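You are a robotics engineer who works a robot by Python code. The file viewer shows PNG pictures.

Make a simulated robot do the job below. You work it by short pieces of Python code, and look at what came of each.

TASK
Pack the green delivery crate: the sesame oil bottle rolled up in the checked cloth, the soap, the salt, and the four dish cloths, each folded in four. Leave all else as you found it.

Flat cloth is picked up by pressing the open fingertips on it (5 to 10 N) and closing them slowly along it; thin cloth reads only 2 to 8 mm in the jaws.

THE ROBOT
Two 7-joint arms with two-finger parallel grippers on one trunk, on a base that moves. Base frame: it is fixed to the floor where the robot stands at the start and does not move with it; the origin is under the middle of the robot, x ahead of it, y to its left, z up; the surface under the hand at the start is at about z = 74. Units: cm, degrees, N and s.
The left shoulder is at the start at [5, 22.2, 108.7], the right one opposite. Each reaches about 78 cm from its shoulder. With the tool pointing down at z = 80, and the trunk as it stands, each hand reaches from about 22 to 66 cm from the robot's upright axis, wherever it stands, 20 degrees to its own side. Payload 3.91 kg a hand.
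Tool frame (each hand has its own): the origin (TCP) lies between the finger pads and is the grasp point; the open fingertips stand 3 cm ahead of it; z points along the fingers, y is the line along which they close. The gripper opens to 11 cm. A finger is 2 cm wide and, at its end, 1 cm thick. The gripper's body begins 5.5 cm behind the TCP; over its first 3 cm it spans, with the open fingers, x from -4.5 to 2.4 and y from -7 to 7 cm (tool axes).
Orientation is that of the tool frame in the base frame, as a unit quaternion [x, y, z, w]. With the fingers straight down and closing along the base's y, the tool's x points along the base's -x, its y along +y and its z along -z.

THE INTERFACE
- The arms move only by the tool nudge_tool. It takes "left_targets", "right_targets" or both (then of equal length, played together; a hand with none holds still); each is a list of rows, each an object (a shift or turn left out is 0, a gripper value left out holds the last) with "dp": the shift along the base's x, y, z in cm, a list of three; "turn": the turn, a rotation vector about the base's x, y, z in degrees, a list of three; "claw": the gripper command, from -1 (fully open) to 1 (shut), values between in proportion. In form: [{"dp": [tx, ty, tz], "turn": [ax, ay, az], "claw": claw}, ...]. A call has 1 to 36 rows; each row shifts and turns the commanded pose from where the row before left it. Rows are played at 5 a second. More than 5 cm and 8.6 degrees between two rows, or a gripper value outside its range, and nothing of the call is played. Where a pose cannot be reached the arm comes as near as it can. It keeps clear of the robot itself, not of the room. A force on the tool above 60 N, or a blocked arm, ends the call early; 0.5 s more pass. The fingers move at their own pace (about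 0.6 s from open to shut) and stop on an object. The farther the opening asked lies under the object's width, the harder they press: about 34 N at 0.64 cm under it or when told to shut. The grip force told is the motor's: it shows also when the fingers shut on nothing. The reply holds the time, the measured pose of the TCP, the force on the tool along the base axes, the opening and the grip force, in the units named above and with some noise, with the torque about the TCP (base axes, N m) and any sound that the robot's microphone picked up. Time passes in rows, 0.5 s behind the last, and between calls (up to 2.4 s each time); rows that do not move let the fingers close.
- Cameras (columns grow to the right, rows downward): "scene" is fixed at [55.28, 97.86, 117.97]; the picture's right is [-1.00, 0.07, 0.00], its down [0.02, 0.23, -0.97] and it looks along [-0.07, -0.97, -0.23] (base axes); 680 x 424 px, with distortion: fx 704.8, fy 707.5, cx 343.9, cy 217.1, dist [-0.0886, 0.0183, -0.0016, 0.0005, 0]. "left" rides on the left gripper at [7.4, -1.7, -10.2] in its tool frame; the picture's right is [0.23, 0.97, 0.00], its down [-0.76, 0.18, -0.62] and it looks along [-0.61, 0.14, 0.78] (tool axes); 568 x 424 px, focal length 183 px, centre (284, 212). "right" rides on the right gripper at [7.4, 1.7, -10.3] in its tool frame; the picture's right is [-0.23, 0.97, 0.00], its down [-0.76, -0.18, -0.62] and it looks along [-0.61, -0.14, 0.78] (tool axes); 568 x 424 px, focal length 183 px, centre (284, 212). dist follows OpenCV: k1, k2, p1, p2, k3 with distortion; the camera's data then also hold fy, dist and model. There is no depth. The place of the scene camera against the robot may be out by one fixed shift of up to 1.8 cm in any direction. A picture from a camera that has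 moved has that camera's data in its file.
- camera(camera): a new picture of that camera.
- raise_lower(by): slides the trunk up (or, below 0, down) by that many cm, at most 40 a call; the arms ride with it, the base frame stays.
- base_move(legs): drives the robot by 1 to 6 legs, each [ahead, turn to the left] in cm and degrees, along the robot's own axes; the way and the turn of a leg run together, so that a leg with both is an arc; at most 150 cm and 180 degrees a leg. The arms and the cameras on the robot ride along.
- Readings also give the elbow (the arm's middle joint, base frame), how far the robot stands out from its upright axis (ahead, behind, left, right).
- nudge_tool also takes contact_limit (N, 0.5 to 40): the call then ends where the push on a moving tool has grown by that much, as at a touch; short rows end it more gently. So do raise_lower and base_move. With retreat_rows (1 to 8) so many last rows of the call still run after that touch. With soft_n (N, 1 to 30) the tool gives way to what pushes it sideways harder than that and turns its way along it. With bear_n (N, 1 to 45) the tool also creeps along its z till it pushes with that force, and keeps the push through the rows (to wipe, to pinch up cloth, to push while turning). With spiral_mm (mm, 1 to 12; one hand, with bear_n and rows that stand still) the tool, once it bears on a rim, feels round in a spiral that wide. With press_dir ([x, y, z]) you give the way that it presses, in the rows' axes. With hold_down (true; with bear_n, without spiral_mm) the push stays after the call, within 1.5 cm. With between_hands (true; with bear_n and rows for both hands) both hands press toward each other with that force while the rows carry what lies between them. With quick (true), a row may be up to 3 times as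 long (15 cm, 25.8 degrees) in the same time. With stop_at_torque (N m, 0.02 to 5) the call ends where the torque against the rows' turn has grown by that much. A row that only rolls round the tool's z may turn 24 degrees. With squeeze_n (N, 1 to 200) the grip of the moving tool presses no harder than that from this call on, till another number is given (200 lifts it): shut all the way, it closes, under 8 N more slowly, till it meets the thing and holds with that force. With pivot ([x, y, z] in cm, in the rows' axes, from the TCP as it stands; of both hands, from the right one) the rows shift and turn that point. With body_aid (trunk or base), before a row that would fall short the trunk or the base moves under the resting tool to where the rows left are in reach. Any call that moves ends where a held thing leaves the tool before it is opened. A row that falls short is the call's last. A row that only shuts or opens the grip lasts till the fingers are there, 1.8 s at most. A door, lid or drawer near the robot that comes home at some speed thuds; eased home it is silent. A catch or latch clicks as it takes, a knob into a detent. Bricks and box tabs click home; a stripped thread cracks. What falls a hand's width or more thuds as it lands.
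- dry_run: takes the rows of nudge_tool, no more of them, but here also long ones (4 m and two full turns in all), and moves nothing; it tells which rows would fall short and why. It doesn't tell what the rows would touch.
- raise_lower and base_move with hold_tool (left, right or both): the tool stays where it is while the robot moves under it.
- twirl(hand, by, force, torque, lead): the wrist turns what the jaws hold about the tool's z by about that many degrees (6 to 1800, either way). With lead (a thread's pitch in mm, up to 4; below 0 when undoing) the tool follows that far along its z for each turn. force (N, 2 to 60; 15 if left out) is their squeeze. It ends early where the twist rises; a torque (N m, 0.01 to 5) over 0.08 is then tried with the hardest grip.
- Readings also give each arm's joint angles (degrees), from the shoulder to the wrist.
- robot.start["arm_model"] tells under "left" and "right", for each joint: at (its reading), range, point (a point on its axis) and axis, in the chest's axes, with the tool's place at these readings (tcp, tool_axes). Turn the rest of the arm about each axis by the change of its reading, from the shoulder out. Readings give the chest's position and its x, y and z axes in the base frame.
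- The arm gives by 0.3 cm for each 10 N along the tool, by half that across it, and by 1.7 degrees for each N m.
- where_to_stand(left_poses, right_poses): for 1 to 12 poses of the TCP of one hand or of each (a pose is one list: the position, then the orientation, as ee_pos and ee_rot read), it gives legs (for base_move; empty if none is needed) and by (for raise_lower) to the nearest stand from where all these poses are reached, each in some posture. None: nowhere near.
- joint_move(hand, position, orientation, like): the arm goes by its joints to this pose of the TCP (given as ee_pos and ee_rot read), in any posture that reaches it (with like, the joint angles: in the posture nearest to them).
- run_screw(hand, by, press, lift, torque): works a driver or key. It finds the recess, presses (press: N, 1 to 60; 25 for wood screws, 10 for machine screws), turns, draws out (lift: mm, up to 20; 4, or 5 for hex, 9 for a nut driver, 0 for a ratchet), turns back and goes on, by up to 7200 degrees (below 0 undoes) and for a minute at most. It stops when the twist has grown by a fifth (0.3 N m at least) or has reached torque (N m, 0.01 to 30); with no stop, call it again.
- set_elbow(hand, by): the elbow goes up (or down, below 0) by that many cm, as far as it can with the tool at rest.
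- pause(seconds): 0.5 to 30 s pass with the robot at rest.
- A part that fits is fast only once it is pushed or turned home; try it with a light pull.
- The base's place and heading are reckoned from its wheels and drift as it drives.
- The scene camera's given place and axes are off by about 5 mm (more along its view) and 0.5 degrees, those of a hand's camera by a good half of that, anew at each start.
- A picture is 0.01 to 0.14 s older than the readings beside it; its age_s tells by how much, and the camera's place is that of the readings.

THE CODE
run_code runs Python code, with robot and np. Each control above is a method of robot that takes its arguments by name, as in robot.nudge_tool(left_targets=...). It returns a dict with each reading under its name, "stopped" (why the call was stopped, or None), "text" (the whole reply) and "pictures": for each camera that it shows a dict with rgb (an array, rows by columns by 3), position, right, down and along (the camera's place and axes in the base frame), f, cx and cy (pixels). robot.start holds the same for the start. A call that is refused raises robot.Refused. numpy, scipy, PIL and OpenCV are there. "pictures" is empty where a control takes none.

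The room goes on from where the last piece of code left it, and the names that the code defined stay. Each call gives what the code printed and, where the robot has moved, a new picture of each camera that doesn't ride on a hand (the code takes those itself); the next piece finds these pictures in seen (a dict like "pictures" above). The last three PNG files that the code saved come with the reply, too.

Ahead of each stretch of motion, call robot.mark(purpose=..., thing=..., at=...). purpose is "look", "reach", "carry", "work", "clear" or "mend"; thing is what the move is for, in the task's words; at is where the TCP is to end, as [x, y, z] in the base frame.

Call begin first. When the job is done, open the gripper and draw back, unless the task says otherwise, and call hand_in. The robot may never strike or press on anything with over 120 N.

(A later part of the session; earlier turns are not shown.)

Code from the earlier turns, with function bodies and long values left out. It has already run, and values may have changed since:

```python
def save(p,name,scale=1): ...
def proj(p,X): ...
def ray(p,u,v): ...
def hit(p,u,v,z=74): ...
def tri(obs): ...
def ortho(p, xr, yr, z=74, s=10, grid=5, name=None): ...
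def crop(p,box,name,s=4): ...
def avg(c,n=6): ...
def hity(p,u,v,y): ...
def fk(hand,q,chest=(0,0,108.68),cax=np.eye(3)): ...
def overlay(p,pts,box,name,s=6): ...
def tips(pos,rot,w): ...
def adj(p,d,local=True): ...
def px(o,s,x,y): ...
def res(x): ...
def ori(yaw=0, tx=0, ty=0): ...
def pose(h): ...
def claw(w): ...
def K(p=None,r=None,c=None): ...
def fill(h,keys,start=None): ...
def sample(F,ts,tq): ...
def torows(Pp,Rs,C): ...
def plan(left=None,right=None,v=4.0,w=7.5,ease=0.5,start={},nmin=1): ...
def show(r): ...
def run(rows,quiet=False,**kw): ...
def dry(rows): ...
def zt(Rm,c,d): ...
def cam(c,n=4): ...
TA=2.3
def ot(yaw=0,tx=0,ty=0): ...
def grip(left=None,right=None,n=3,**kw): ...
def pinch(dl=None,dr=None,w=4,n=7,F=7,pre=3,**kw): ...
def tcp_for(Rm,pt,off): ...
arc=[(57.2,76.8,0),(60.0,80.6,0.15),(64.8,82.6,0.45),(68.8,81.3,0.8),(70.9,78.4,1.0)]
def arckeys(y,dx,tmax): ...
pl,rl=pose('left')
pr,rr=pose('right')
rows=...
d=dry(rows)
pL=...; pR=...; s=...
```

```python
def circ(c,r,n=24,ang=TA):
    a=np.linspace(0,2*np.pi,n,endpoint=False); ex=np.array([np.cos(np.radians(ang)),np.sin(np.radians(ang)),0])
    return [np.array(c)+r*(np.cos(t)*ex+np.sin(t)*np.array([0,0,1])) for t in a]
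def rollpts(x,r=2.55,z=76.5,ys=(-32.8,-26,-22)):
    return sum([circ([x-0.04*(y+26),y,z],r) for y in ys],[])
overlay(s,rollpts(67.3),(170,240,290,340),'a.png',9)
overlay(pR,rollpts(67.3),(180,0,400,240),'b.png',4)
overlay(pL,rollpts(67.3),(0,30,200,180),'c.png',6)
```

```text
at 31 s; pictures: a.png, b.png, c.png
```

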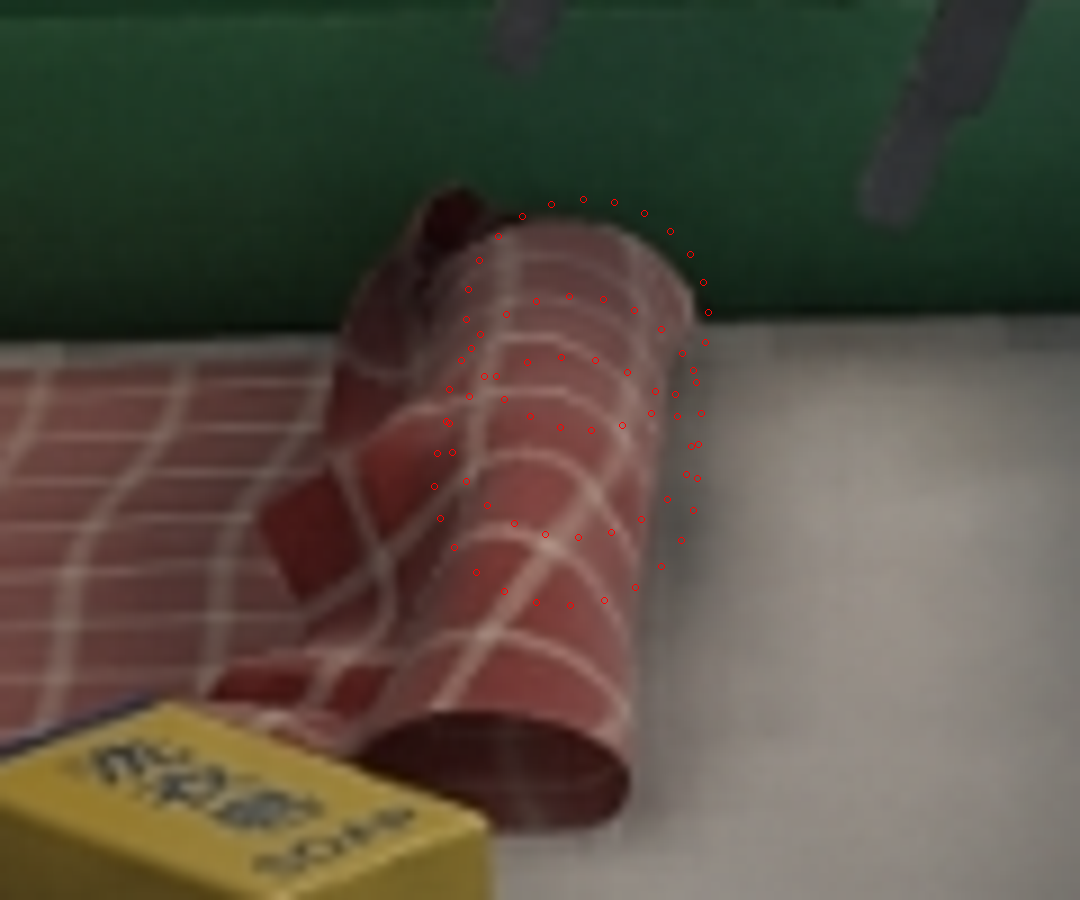

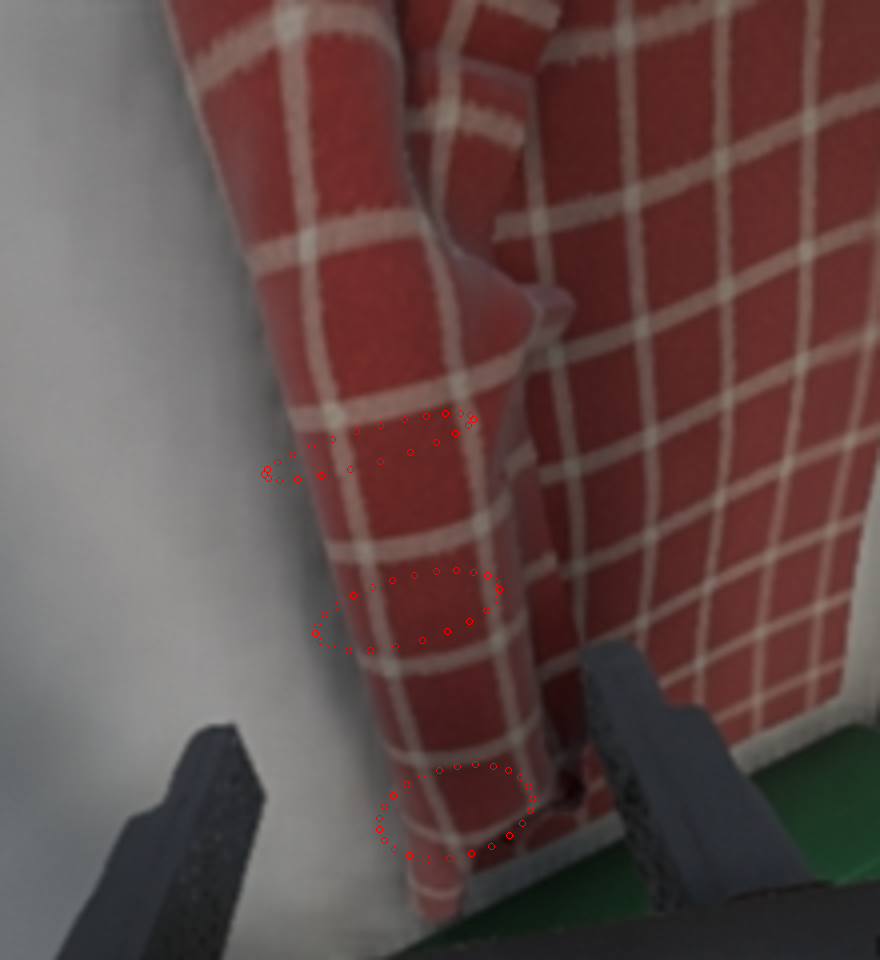

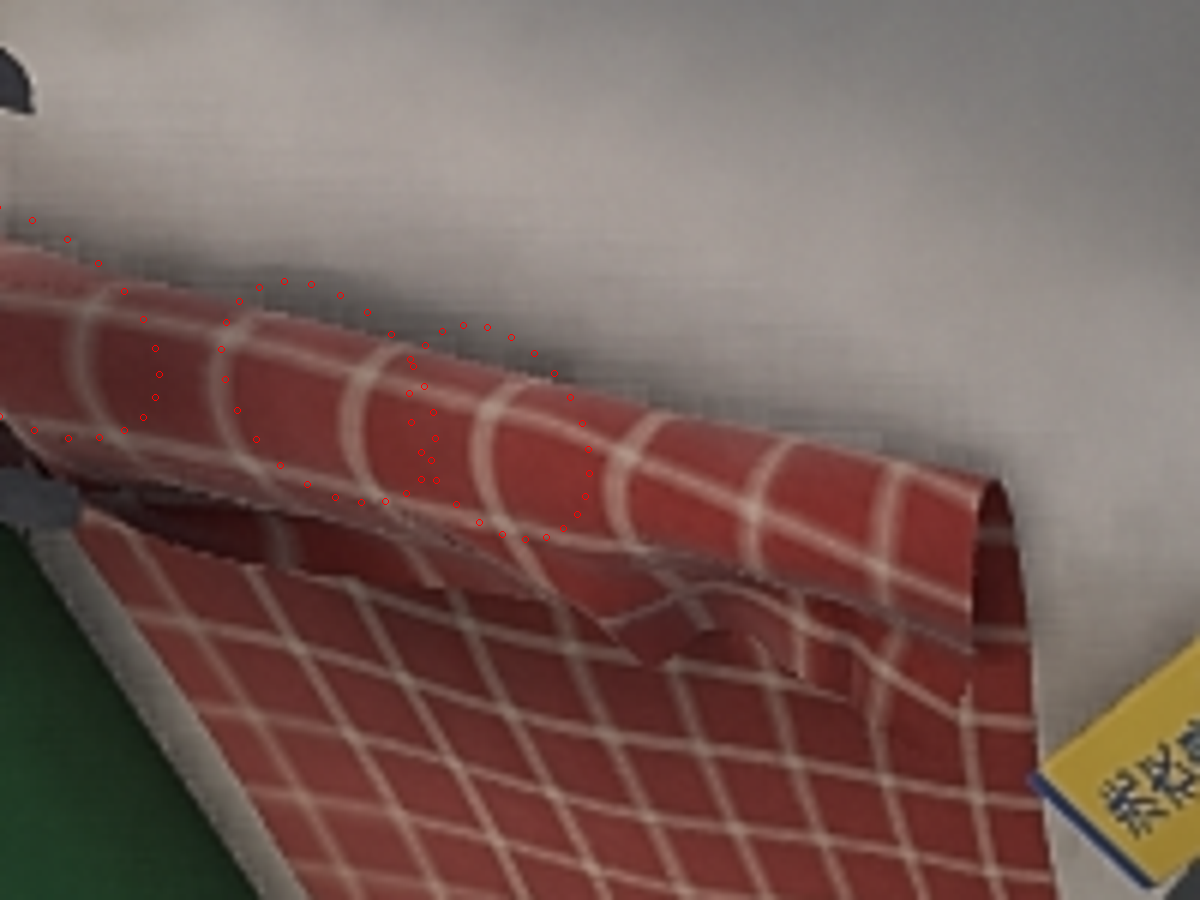

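```python
def rp(th,c,yo=0,d=2.35): return tcp_for(ot(-90,0,th),c,[0,yo,d])
c0=np.array([68.15,-26.3,76.5])
robot.mark(purpose='reach',thing='sesame oil bottle in the checked cloth',at=rp(-30,c0).tolist())
run(plan(right=[K(rp(-30,c0,-0.45,6),ot(-90,0,-30),claw(6.8)),K(rp(-30,c0,-0.45),ot(-90,0,-30))],v=[2,1.5]))
dp=((rp(-30,c0)-rp(-30,c0,-0.45))/2).tolist()
r=run({'right':[{'dp':dp,'claw':claw(5.9)},{'dp':dp,'claw':claw(5.2)},{'claw':1}]},squeeze_n=18)
pR=cam('right'); s=cam('scene')
crop(pR,(140,0,440,260),'b.png',3);crop(s,(130,230,330,350),'c.png',6)
```

```text
t 32.5 stopped=None
 l p[60.98, 9.96, 101.01] z[-0.  0. -1.] x[-1.   -0.04 -0.  ] F[0.6, -1.3, -1.2] w7.88 g0 q[104, 35, -83, 116, -73, 98, -95] el[55.5, 37.9, 115.3]
 r p[67.28, -26.34, 78.84] z[ 0.5   0.02 -0.87] x[-0.04  1.   -0.  ] F[-2.8, -2.8, 3.0] w6.95 g0 q[92, 67, -124, 125, -142, 53, -12] el[44.4, -48.7, 108.3]
 base [26.01, 0.06, 0.2] chest [25.85, 0.18, 108.85] 
 right joints allow a turn about the tool's z of: [200.0, -170.0]
t 33.8 stopped=None
 l p[61.02, 9.97, 100.99] z[-0.  0. -1.] x[-1.   -0.04  0.  ] F[0.5, -1.2, -1.4] w7.88 g0 q[104, 35, -83, 116, -73, 98, -95] el[55.5, 37.9, 115.3]
 r p[66.95, -26.29, 78.53] z[ 0.5   0.02 -0.87] x[-0.04  1.   -0.  ] F[-0.3, -1.5, -0.2] w4.90 g17 q[92, 67, -124, 126, -142, 54, -11] el[44.3, -48.7, 108.1]
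 base [26.02, 0.07, 0.2] chest [25.9, 0.18, 108.85] 
 right joints allow a turn about the tool's z of: [200.0, -170.0]
at 34 s; pictures: scene, b.png, c.png
```

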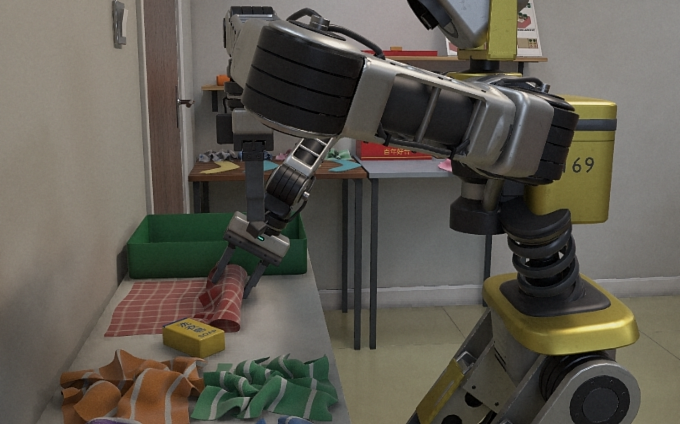

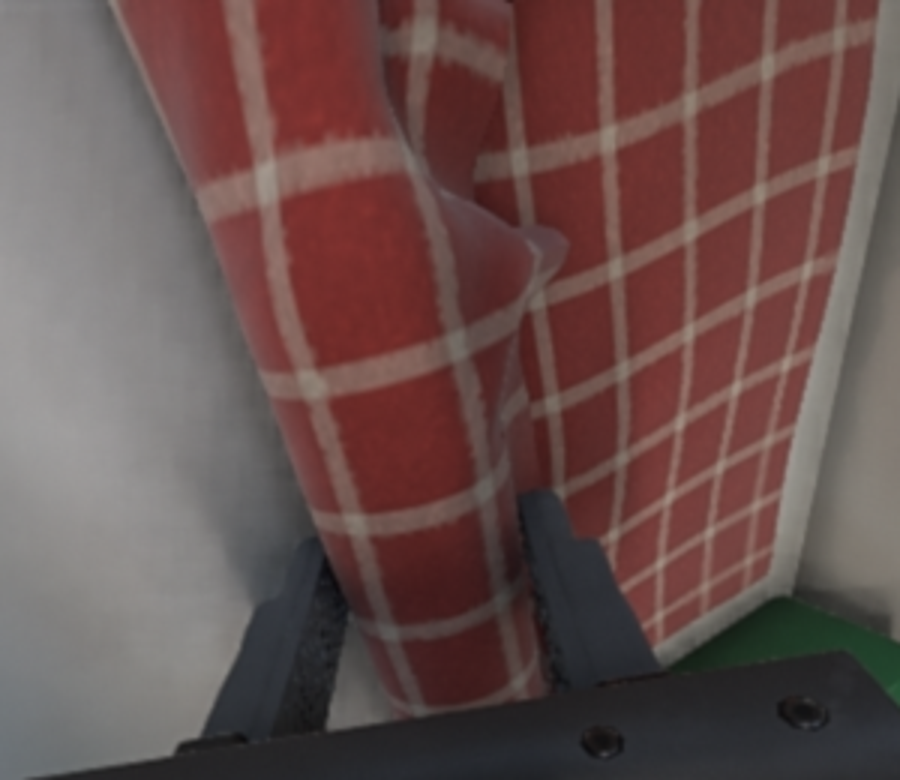

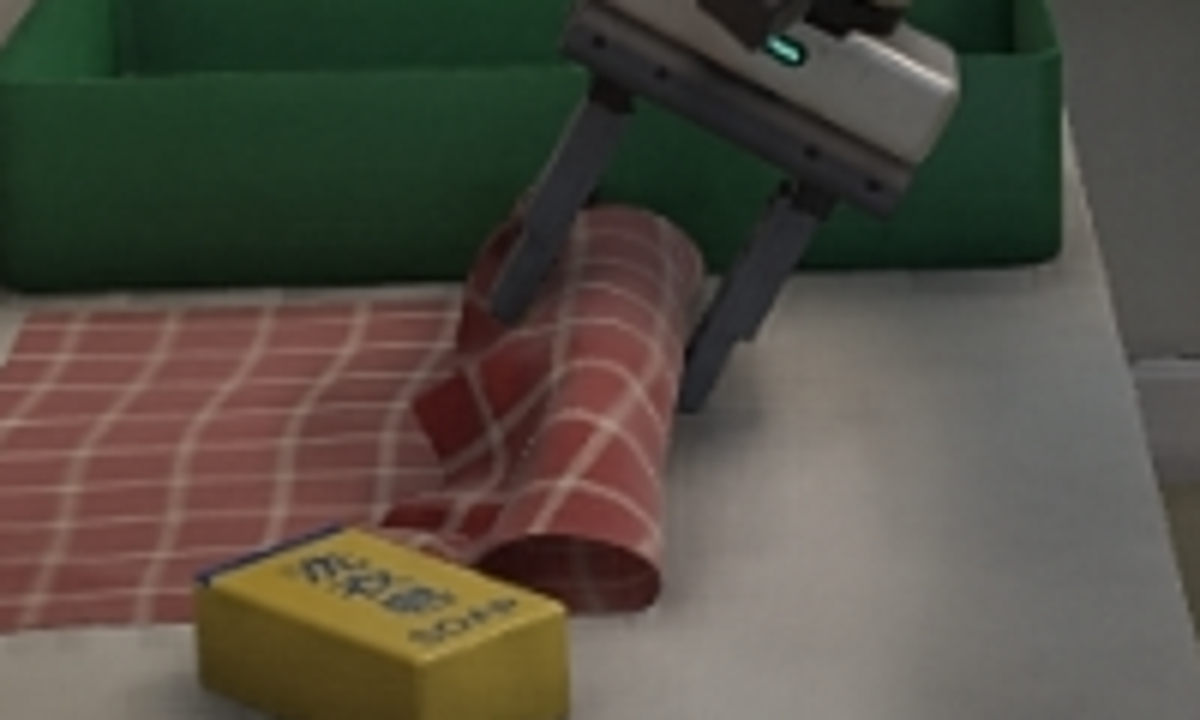

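```python
def turnkeys(c0,c1,t0,t1,n=6,lift=0.25):
    ks=[]
    for u in np.linspace(0,1,n+1)[1:]:
        th=t0+(t1-t0)*u; c=c0+(c1-c0)*u+[0,0,lift*np.sin(np.pi*u)]
        ks.append(K(rp(th,c),ot(-90,0,th)))
    return ks
c1=np.array([62.5,-26.0,76.7])
robot.mark(purpose='work',thing='sesame oil bottle in the checked cloth',at=rp(38,c1).tolist())
rows=plan(right=turnkeys(c0,c1,-30,38),v=1.5,w=7)
dry(rows); r=run(rows)
pR=cam('right'); s=cam('scene'); pL=cam('left')
crop(pL,(0,0,284,200),'a.png',4);crop(pR,(140,0,440,260),'b.png',3);crop(s,(130,230,330,350),'c.png',6)
```

```text
11 rows: every row is in reach
t 36.6 stopped=None
 l p[61.02, 9.96, 100.99] z[-0.  0. -1.] x[-1.   -0.04  0.  ] F[0.7, -1.5, -1.3] w7.88 g0 q[104, 35, -84, 116, -73, 98, -95] el[55.4, 37.9, 115.6]
 r p[64.0, -25.95, 78.66] z[-0.61 -0.02 -0.79] x[-0.04  1.    0.01] F[1.5, -0.2, -2.3] w4.90 g17 q[90, 40, -120, 81, -63, 91, -59] el[54.9, -39.9, 108.0]
 base [26.02, 0.07, 0.2] chest [25.9, 0.17, 108.98] 
 right joints allow a turn about the tool's z of: [240.0, -110.0]
at 37 s; pictures: scene, a.png, b.png, c.png
```

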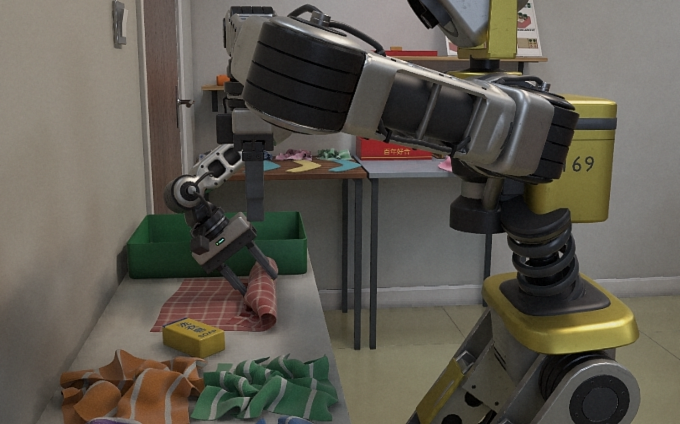

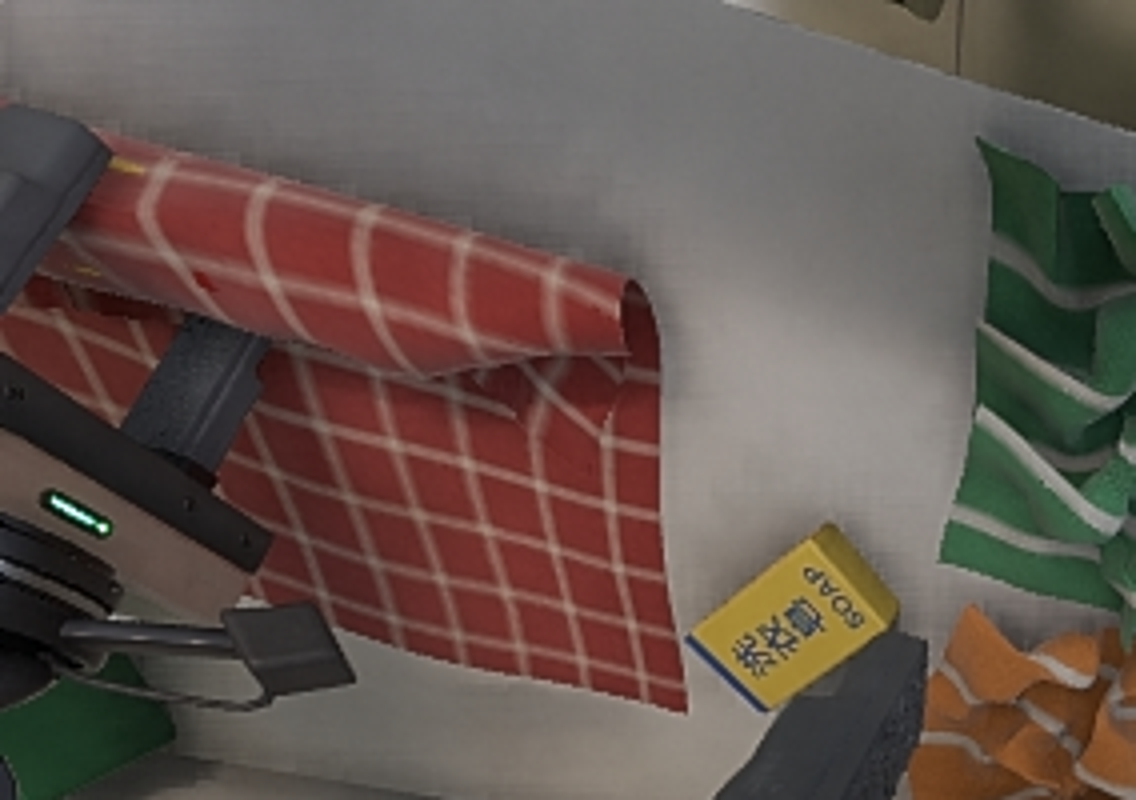

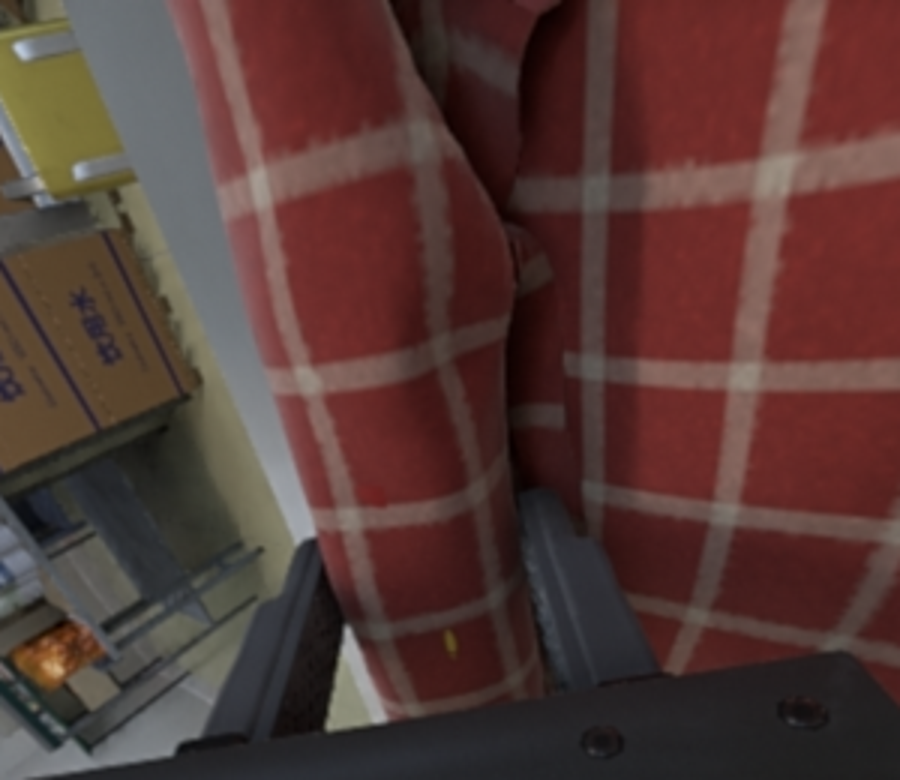

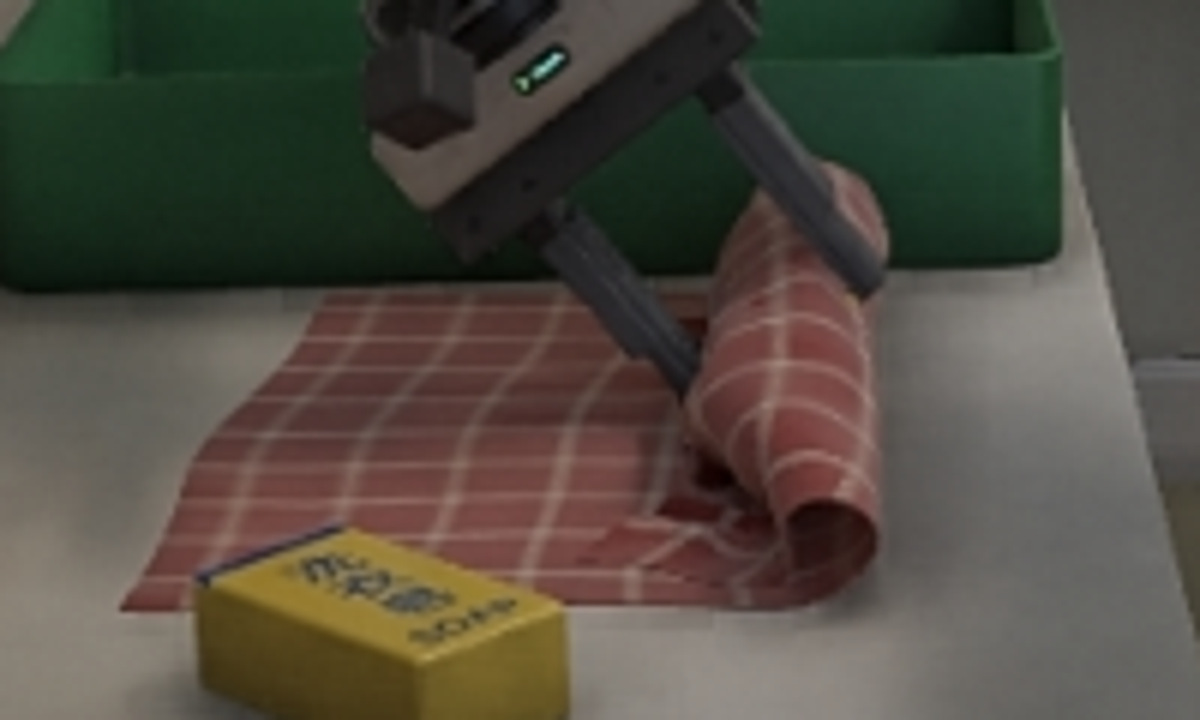

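```python
def reswing(c,t1,t0,rad,cz,w):
    # from gripped at tilt t1 (axis c) to gripped at tilt t0 (axis height cz)
    cn=np.array([c[0]-0.1,c[1],cz]); e=w/2-rad-0.25
    ks=[K(rp(t1,c,e*0.8),ot(-90,0,t1),claw(w))]
    for u in np.linspace(0,1,6)[1:]:
        th=t1+(t0-t1)*u
        ks.append(K(rp(th,c+(cn-c)*u,e*np.cos(np.pi*u),2.35+0.5*np.sin(np.pi*u)),ot(-90,0,th),claw(w+0.6*np.sin(np.pi*u))))
    rows=plan(right=ks,v=[0.3]+[2]*5,w=8.2,ease=0.3)
    dp=((rp(t0,cn)-rp(t0,cn,-e))/2).tolist()
    rows['right']+=[{'dp':dp,'claw':claw(w-0.8)},{'dp':dp,'claw':claw(2*rad+0.2)},{'claw':1}]
    return rows,cn
def look3():
    global pR,pL,s
    pR=cam('right'); s=cam('scene'); pL=cam('left')
    crop(pL,(0,0,284,200),'a.png',4);crop(pR,(140,0,440,260),'b.png',3);crop(s,(130,230,330,350),'c.png',6)
rows,c0=reswing(c1,38,-33,2.5,76.55,6.8)
r=run(rows)
if 4.6<r['right_grip_width']<5.9 and not r['stopped']:
    c1=c0+[1.6,0.06,0.22]
    r=run(plan(right=turnkeys(c0,c1,-33,39),v=1.5,w=7.5))
look3()
```

```text
t 40.6 stopped=None
 l p[61.02, 9.97, 101.0] z[-0.  0. -1.] x[-1.   -0.04  0.  ] F[0.1, 0.5, -1.4] w7.88 g0 q[105, 35, -84, 116, -73, 98, -95] el[55.4, 37.9, 115.6]
 r p[61.02, -26.18, 78.45] z[ 0.54  0.02 -0.84] x[-0.04  1.    0.  ] F[-0.3, -2.5, 1.1] w4.90 g16 q[83, 75, -122, 138, -157, 58, -5] el[40.1, -50.3, 106.9]
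 base [26.02, 0.07, 0.2] chest [25.89, 0.18, 108.97] 
 right joints allow a turn about the tool's z of: [180.0, -170.0]
t 43.2 stopped=None
 l p[61.03, 9.96, 101.0] z[-0.  0. -1.] x[-1.   -0.04  0.  ] F[0.4, 0.1, -1.4] w7.88 g0 q[104, 35, -84, 116, -73, 98, -95] el[55.4, 37.9, 115.7]
 r p[65.56, -25.81, 78.62] z[-0.63 -0.03 -0.78] x[-0.04  1.   -0.  ] F[0.6, -0.8, -2.0] w4.90 g16 q[85, 38, -114, 74, -66, 97, -60] el[55.5, -38.8, 106.3]
 base [26.02, 0.07, 0.2] chest [25.9, 0.17, 109.13] 
 right joints allow a turn about the tool's z of: [240.0, -110.0]
at 43 s; pictures: scene, a.png, b.png, c.png
```

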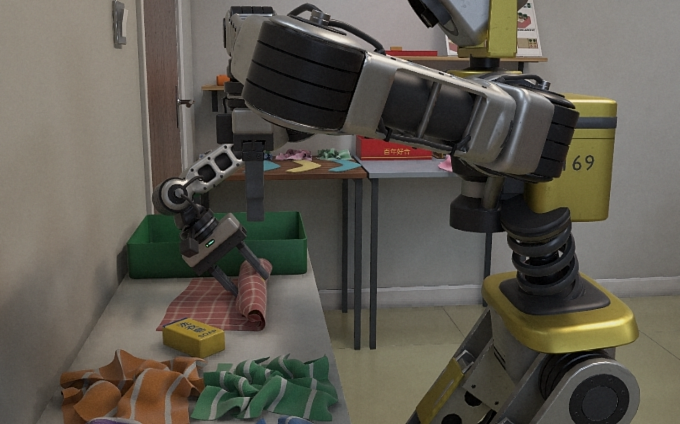

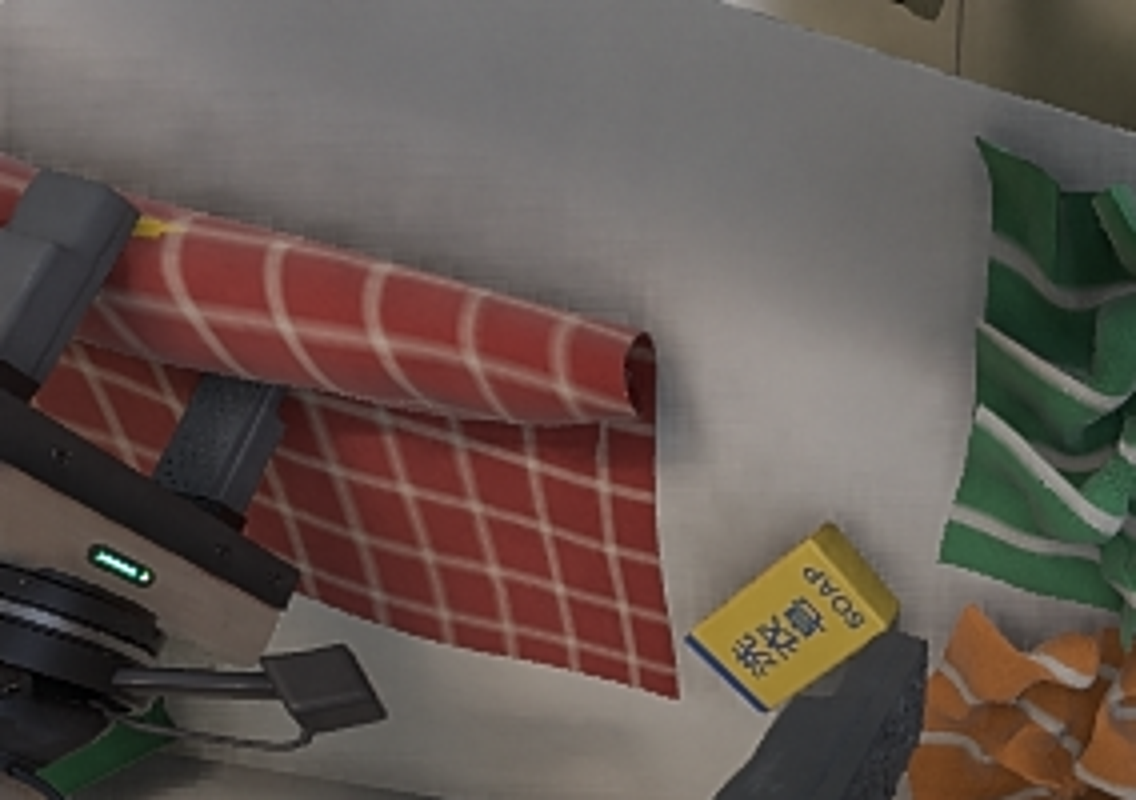

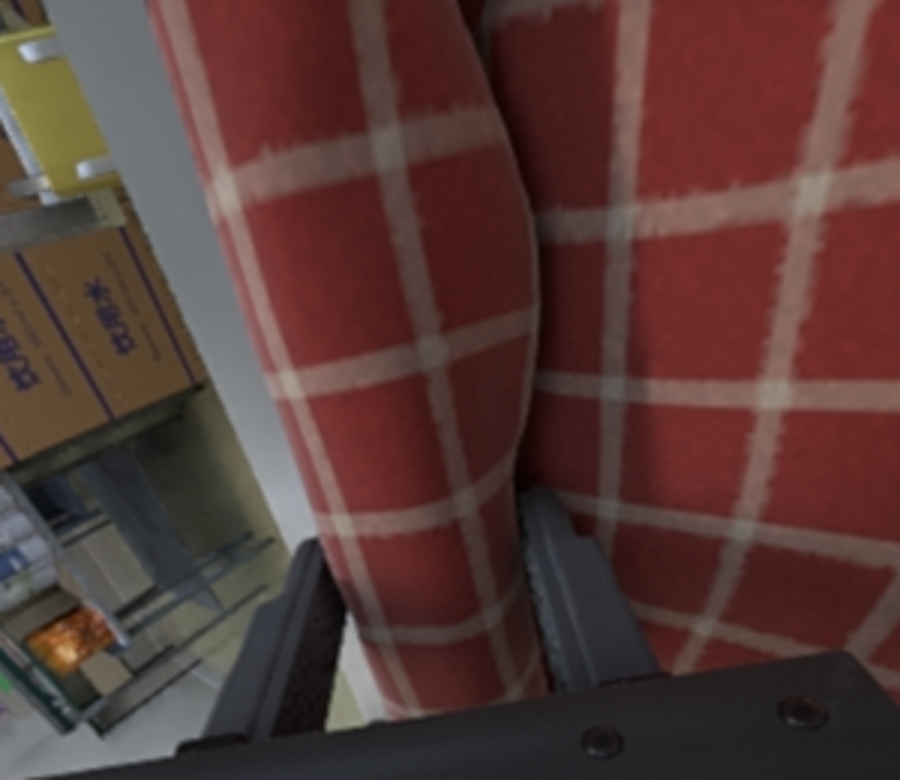

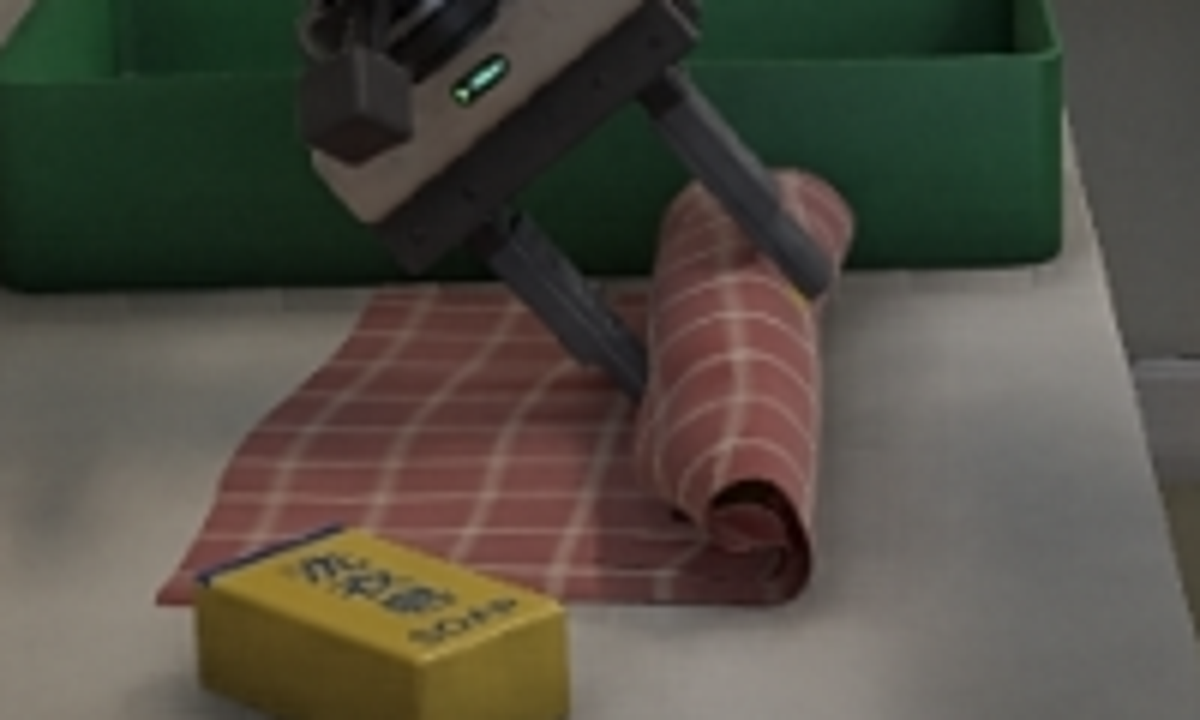

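```python
for k in range(2):
    rows,c0=reswing(c1,39,-34,2.55,76.6,6.9)
    r=run(rows,quiet=True); print(r['right_grip_width'],r['right_contact_force'])
    if not(4.6<r['right_grip_width']<6 and not r['stopped']): break
    c1=c0+[1.3,0.05,0.2]
    r=run(plan(right=turnkeys(c0,c1,-34,39),v=1.5,w=7.5))
    if r['stopped']: break
look3(); print(c1)
```

```text
4.9 [0.6, -2.0, -0.3]
t 50.0 stopped=None
 l p[61.02, 9.96, 101.0] z[-0.  0. -1.] x[-1.   -0.04  0.  ] F[0.2, 0.5, -1.1] w7.88 g0 q[105, 35, -84, 116, -73, 98, -95] el[55.4, 37.9, 115.6]
 r p[66.73, -25.78, 78.68] z[-0.63 -0.02 -0.78] x[-0.04  1.    0.  ] F[-1.3, -1.0, -2.0] w4.93 g17 q[86, 36, -116, 70, -64, 97, -62] el[56.1, -37.9, 106.4]
 base [26.02, 0.07, 0.2] chest [25.9, 0.17, 108.92] 
 right joints allow a turn about the tool's z of: [240.0, -110.0]
4.97 [0.2, -1.7, 0.0]
t 56.8 stopped=None
 l p[61.03, 9.95, 100.98] z[-0.  0. -1.] x[-1.   -0.04  0.  ] F[0.2, -1.2, -0.9] w7.88 g0 q[105, 35, -84, 116, -73, 98, -95] el[55.4, 37.9, 115.6]
 r p[67.91, -25.76, 78.64] z[-0.63 -0.02 -0.78] x[-0.04  1.    0.  ] F[-0.7, 0.6, -2.7] w4.97 g16 q[86, 34, -117, 66, -62, 97, -65] el[56.8, -36.9, 106.4]
 base [26.02, 0.07, 0.2] chest [25.91, 0.17, 108.94] 
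 right joints allow a turn about the tool's z of: [240.0, -110.0]
[ 66.4  -25.84  76.8 ]
at 57 s; pictures: scene, a.png, b.png, c.png
```

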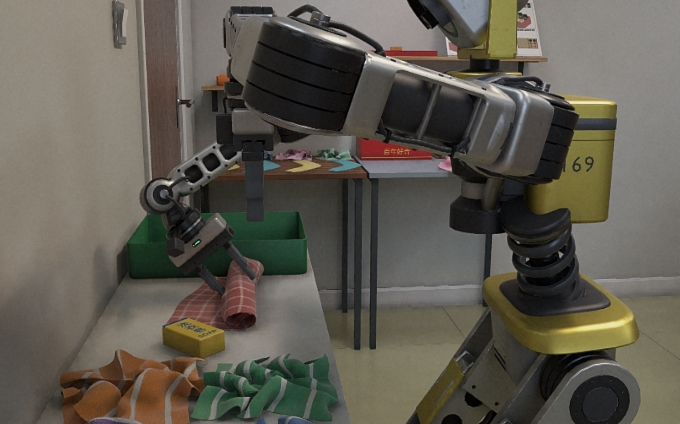

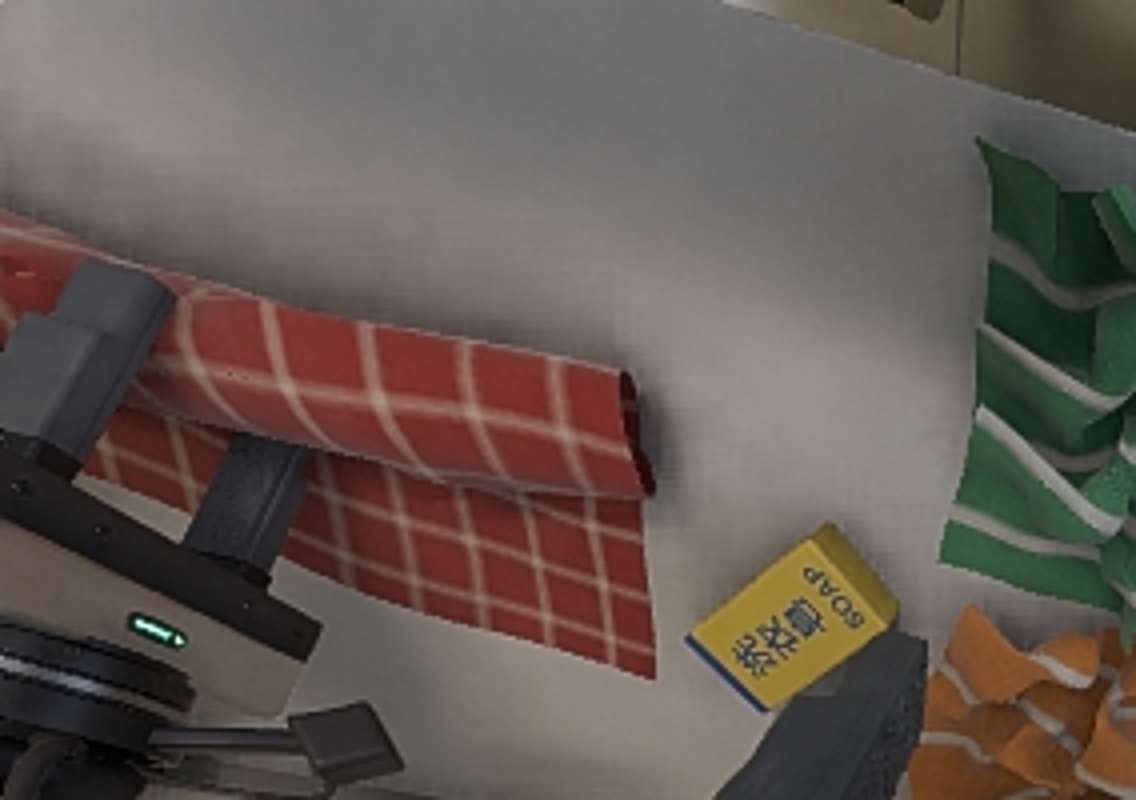

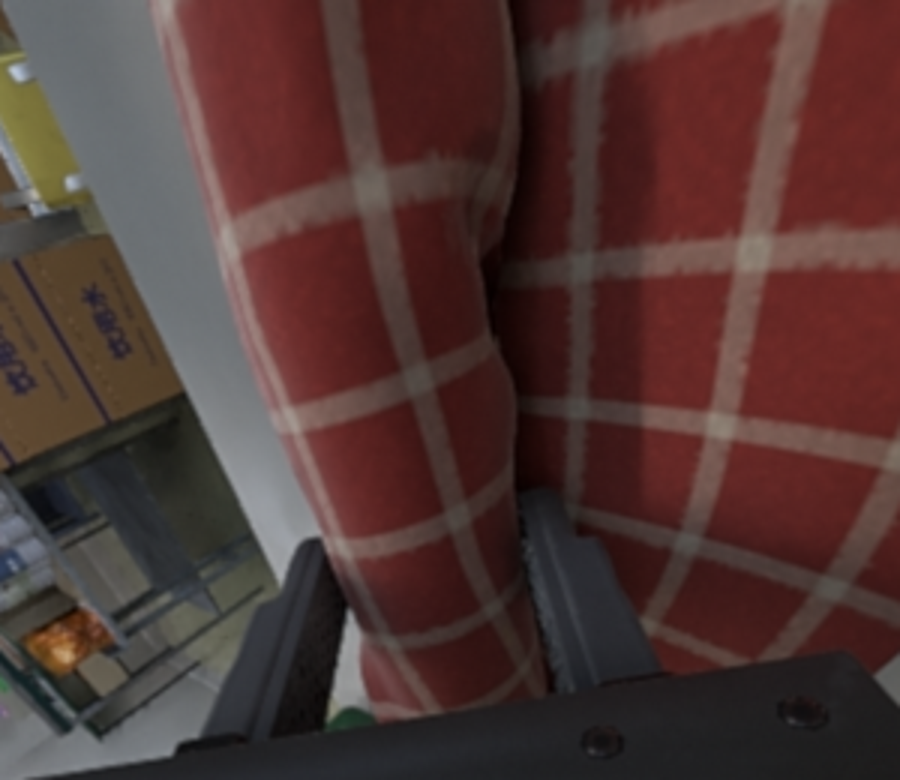

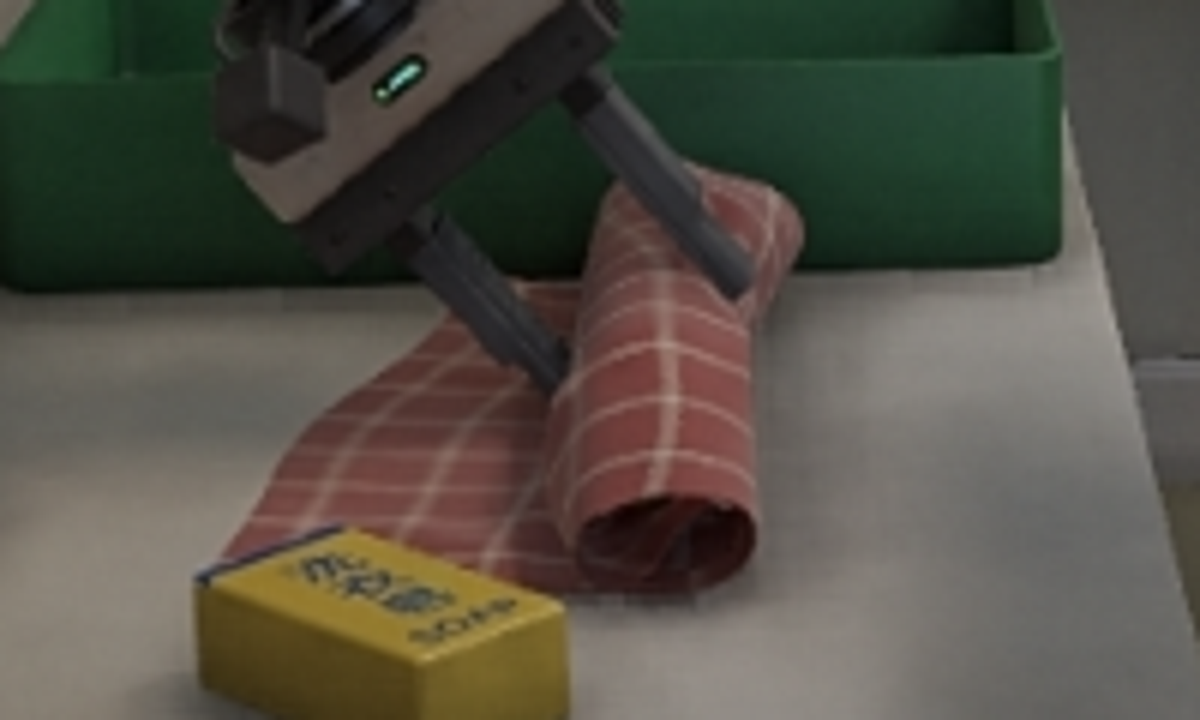

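```python
for k in range(2):
    rows,c0=reswing(c1,39,-34,2.6,76.65,7.2)
    r=run(rows,quiet=True); print(r['right_grip_width'],r['right_contact_force'])
    if not(4.6<r['right_grip_width']<6 and not r['stopped']): break
    c1=c0+[0.9,0.6,0.2]
    r=run(plan(right=turnkeys(c0,c1,-34,39),v=1.5,w=7.5))
    if r['stopped']: break
look3(); print(c1)
```

```text
4.9 [-2.3, -2.8, -0.6]
t 63.8 stopped=None
 l p[61.03, 9.95, 100.99] z[-0.  0. -1.] x[-1.   -0.04  0.  ] F[-0.5, -0.1, -0.6] w7.88 g0 q[105, 35, -84, 116, -73, 98, -95] el[55.4, 37.9, 115.6]
 r p[68.68, -25.19, 78.69] z[-0.63 -0.02 -0.78] x[-0.04  1.    0.  ] F[-0.1, -0.6, -2.5] w4.93 g16 q[86, 32, -116, 63, -63, 98, -65] el[57.2, -36.0, 106.1]
 base [26.02, 0.07, 0.2] chest [25.91, 0.18, 108.96] 
 right joints allow a turn about the tool's z of: [240.0, -110.0]
4.93 [-1.9, -1.9, -0.1]
t 70.5 stopped=None
 l p[61.04, 9.96, 100.99] z[-0.  0. -1.] x[-1.   -0.04  0.  ] F[0.3, 0.0, -0.2] w7.88 g0 q[105, 35, -84, 116, -73, 98, -95] el[55.4, 37.9, 115.5]
 r p[69.5, -24.57, 78.71] z[-0.62 -0.02 -0.78] x[-0.04  1.    0.  ] F[-0.5, -0.8, -2.5] w4.93 g15 q[86, 30, -116, 60, -62, 99, -66] el[57.7, -35.1, 105.9]
 base [26.02, 0.07, 0.2] chest [25.92, 0.17, 108.88] 
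 right joints allow a turn about the tool's z of: [240.0, -110.0]
[ 68.   -24.64  76.85]
at 71 s; pictures: scene, a.png, b.png, c.png
```

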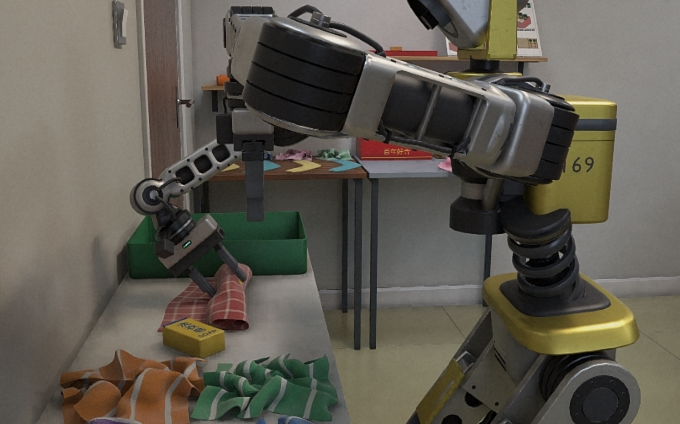

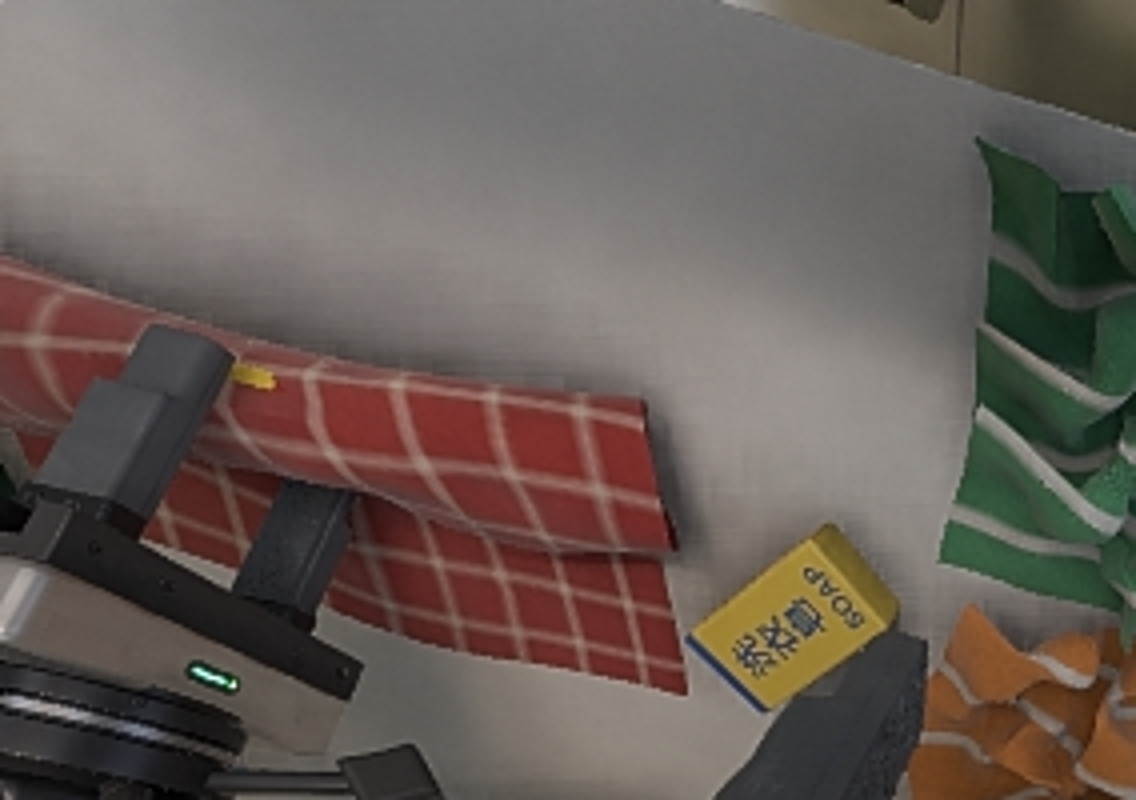

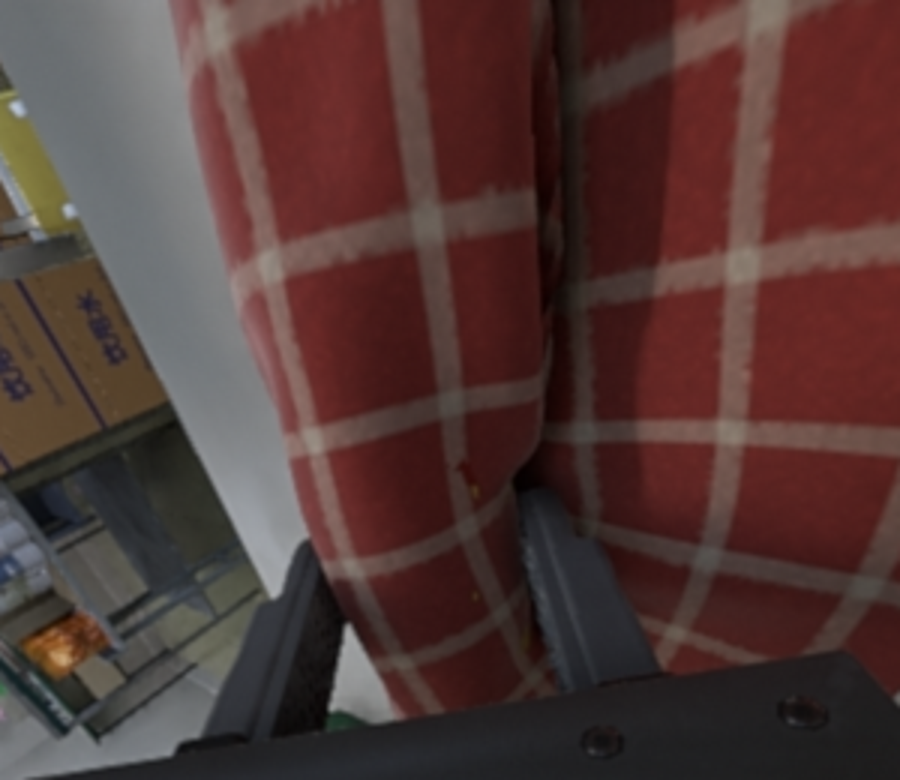

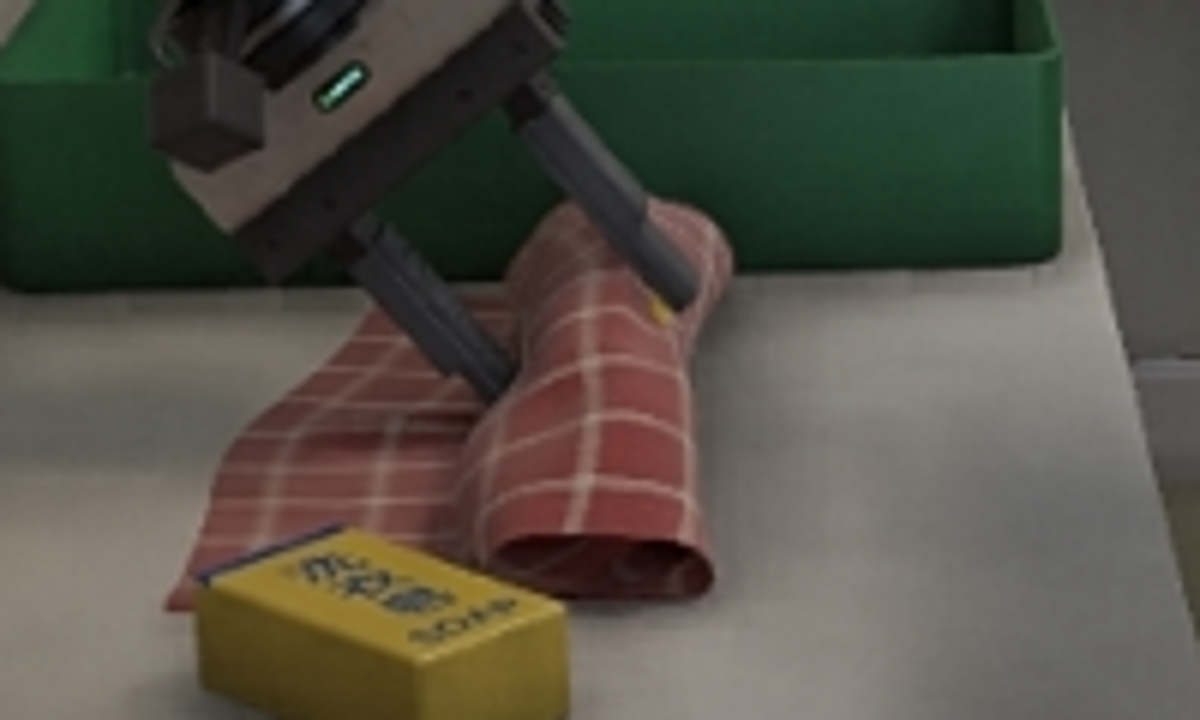

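```python
def tailview(name):
    global s,pL,pR
    s=cam('scene'); pL=cam('left'); pR=cam('right')
    crop(s,(130,230,330,350),name,6)
pr,rr=pose('right')
cn=np.array([67.9,-24.6,76.6])
ks=[K(pr+[0.3,0,1.3],None,claw(8.6)),K(rp(25,cn,0.3,5.5),ot(-90,0,25),claw(9)),K(rp(-5,cn,0,6.3),ot(-90,0,-5)),K(rp(-30,cn,-0.6,5.8),ot(-90,0,-30))]
run(plan(right=ks,v=[0.5,2,3,3],w=8.2,ease=0.3))
look3()
```

```text
t 73.8 stopped=None
 l p[61.02, 9.97, 101.0] z[-0.  0. -1.] x[-1.   -0.04  0.  ] F[0.0, 0.1, -1.0] w7.88 g0 q[104, 35, -84, 116, -73, 98, -95] el[55.4, 37.9, 115.6]
 r p[65.51, -24.74, 81.88] z[ 0.5   0.02 -0.87] x[-0.04  1.    0.  ] F[-2.0, -1.2, 0.1] w8.96 g0 q[96, 68, -123, 132, -139, 59, -11] el[43.9, -48.9, 109.4]
 base [26.02, 0.07, 0.2] chest [25.89, 0.17, 109.03] 
 right joints allow a turn about the tool's z of: [190.0, -170.0]
at 74 s; pictures: scene, a.png, b.png, c.png
```

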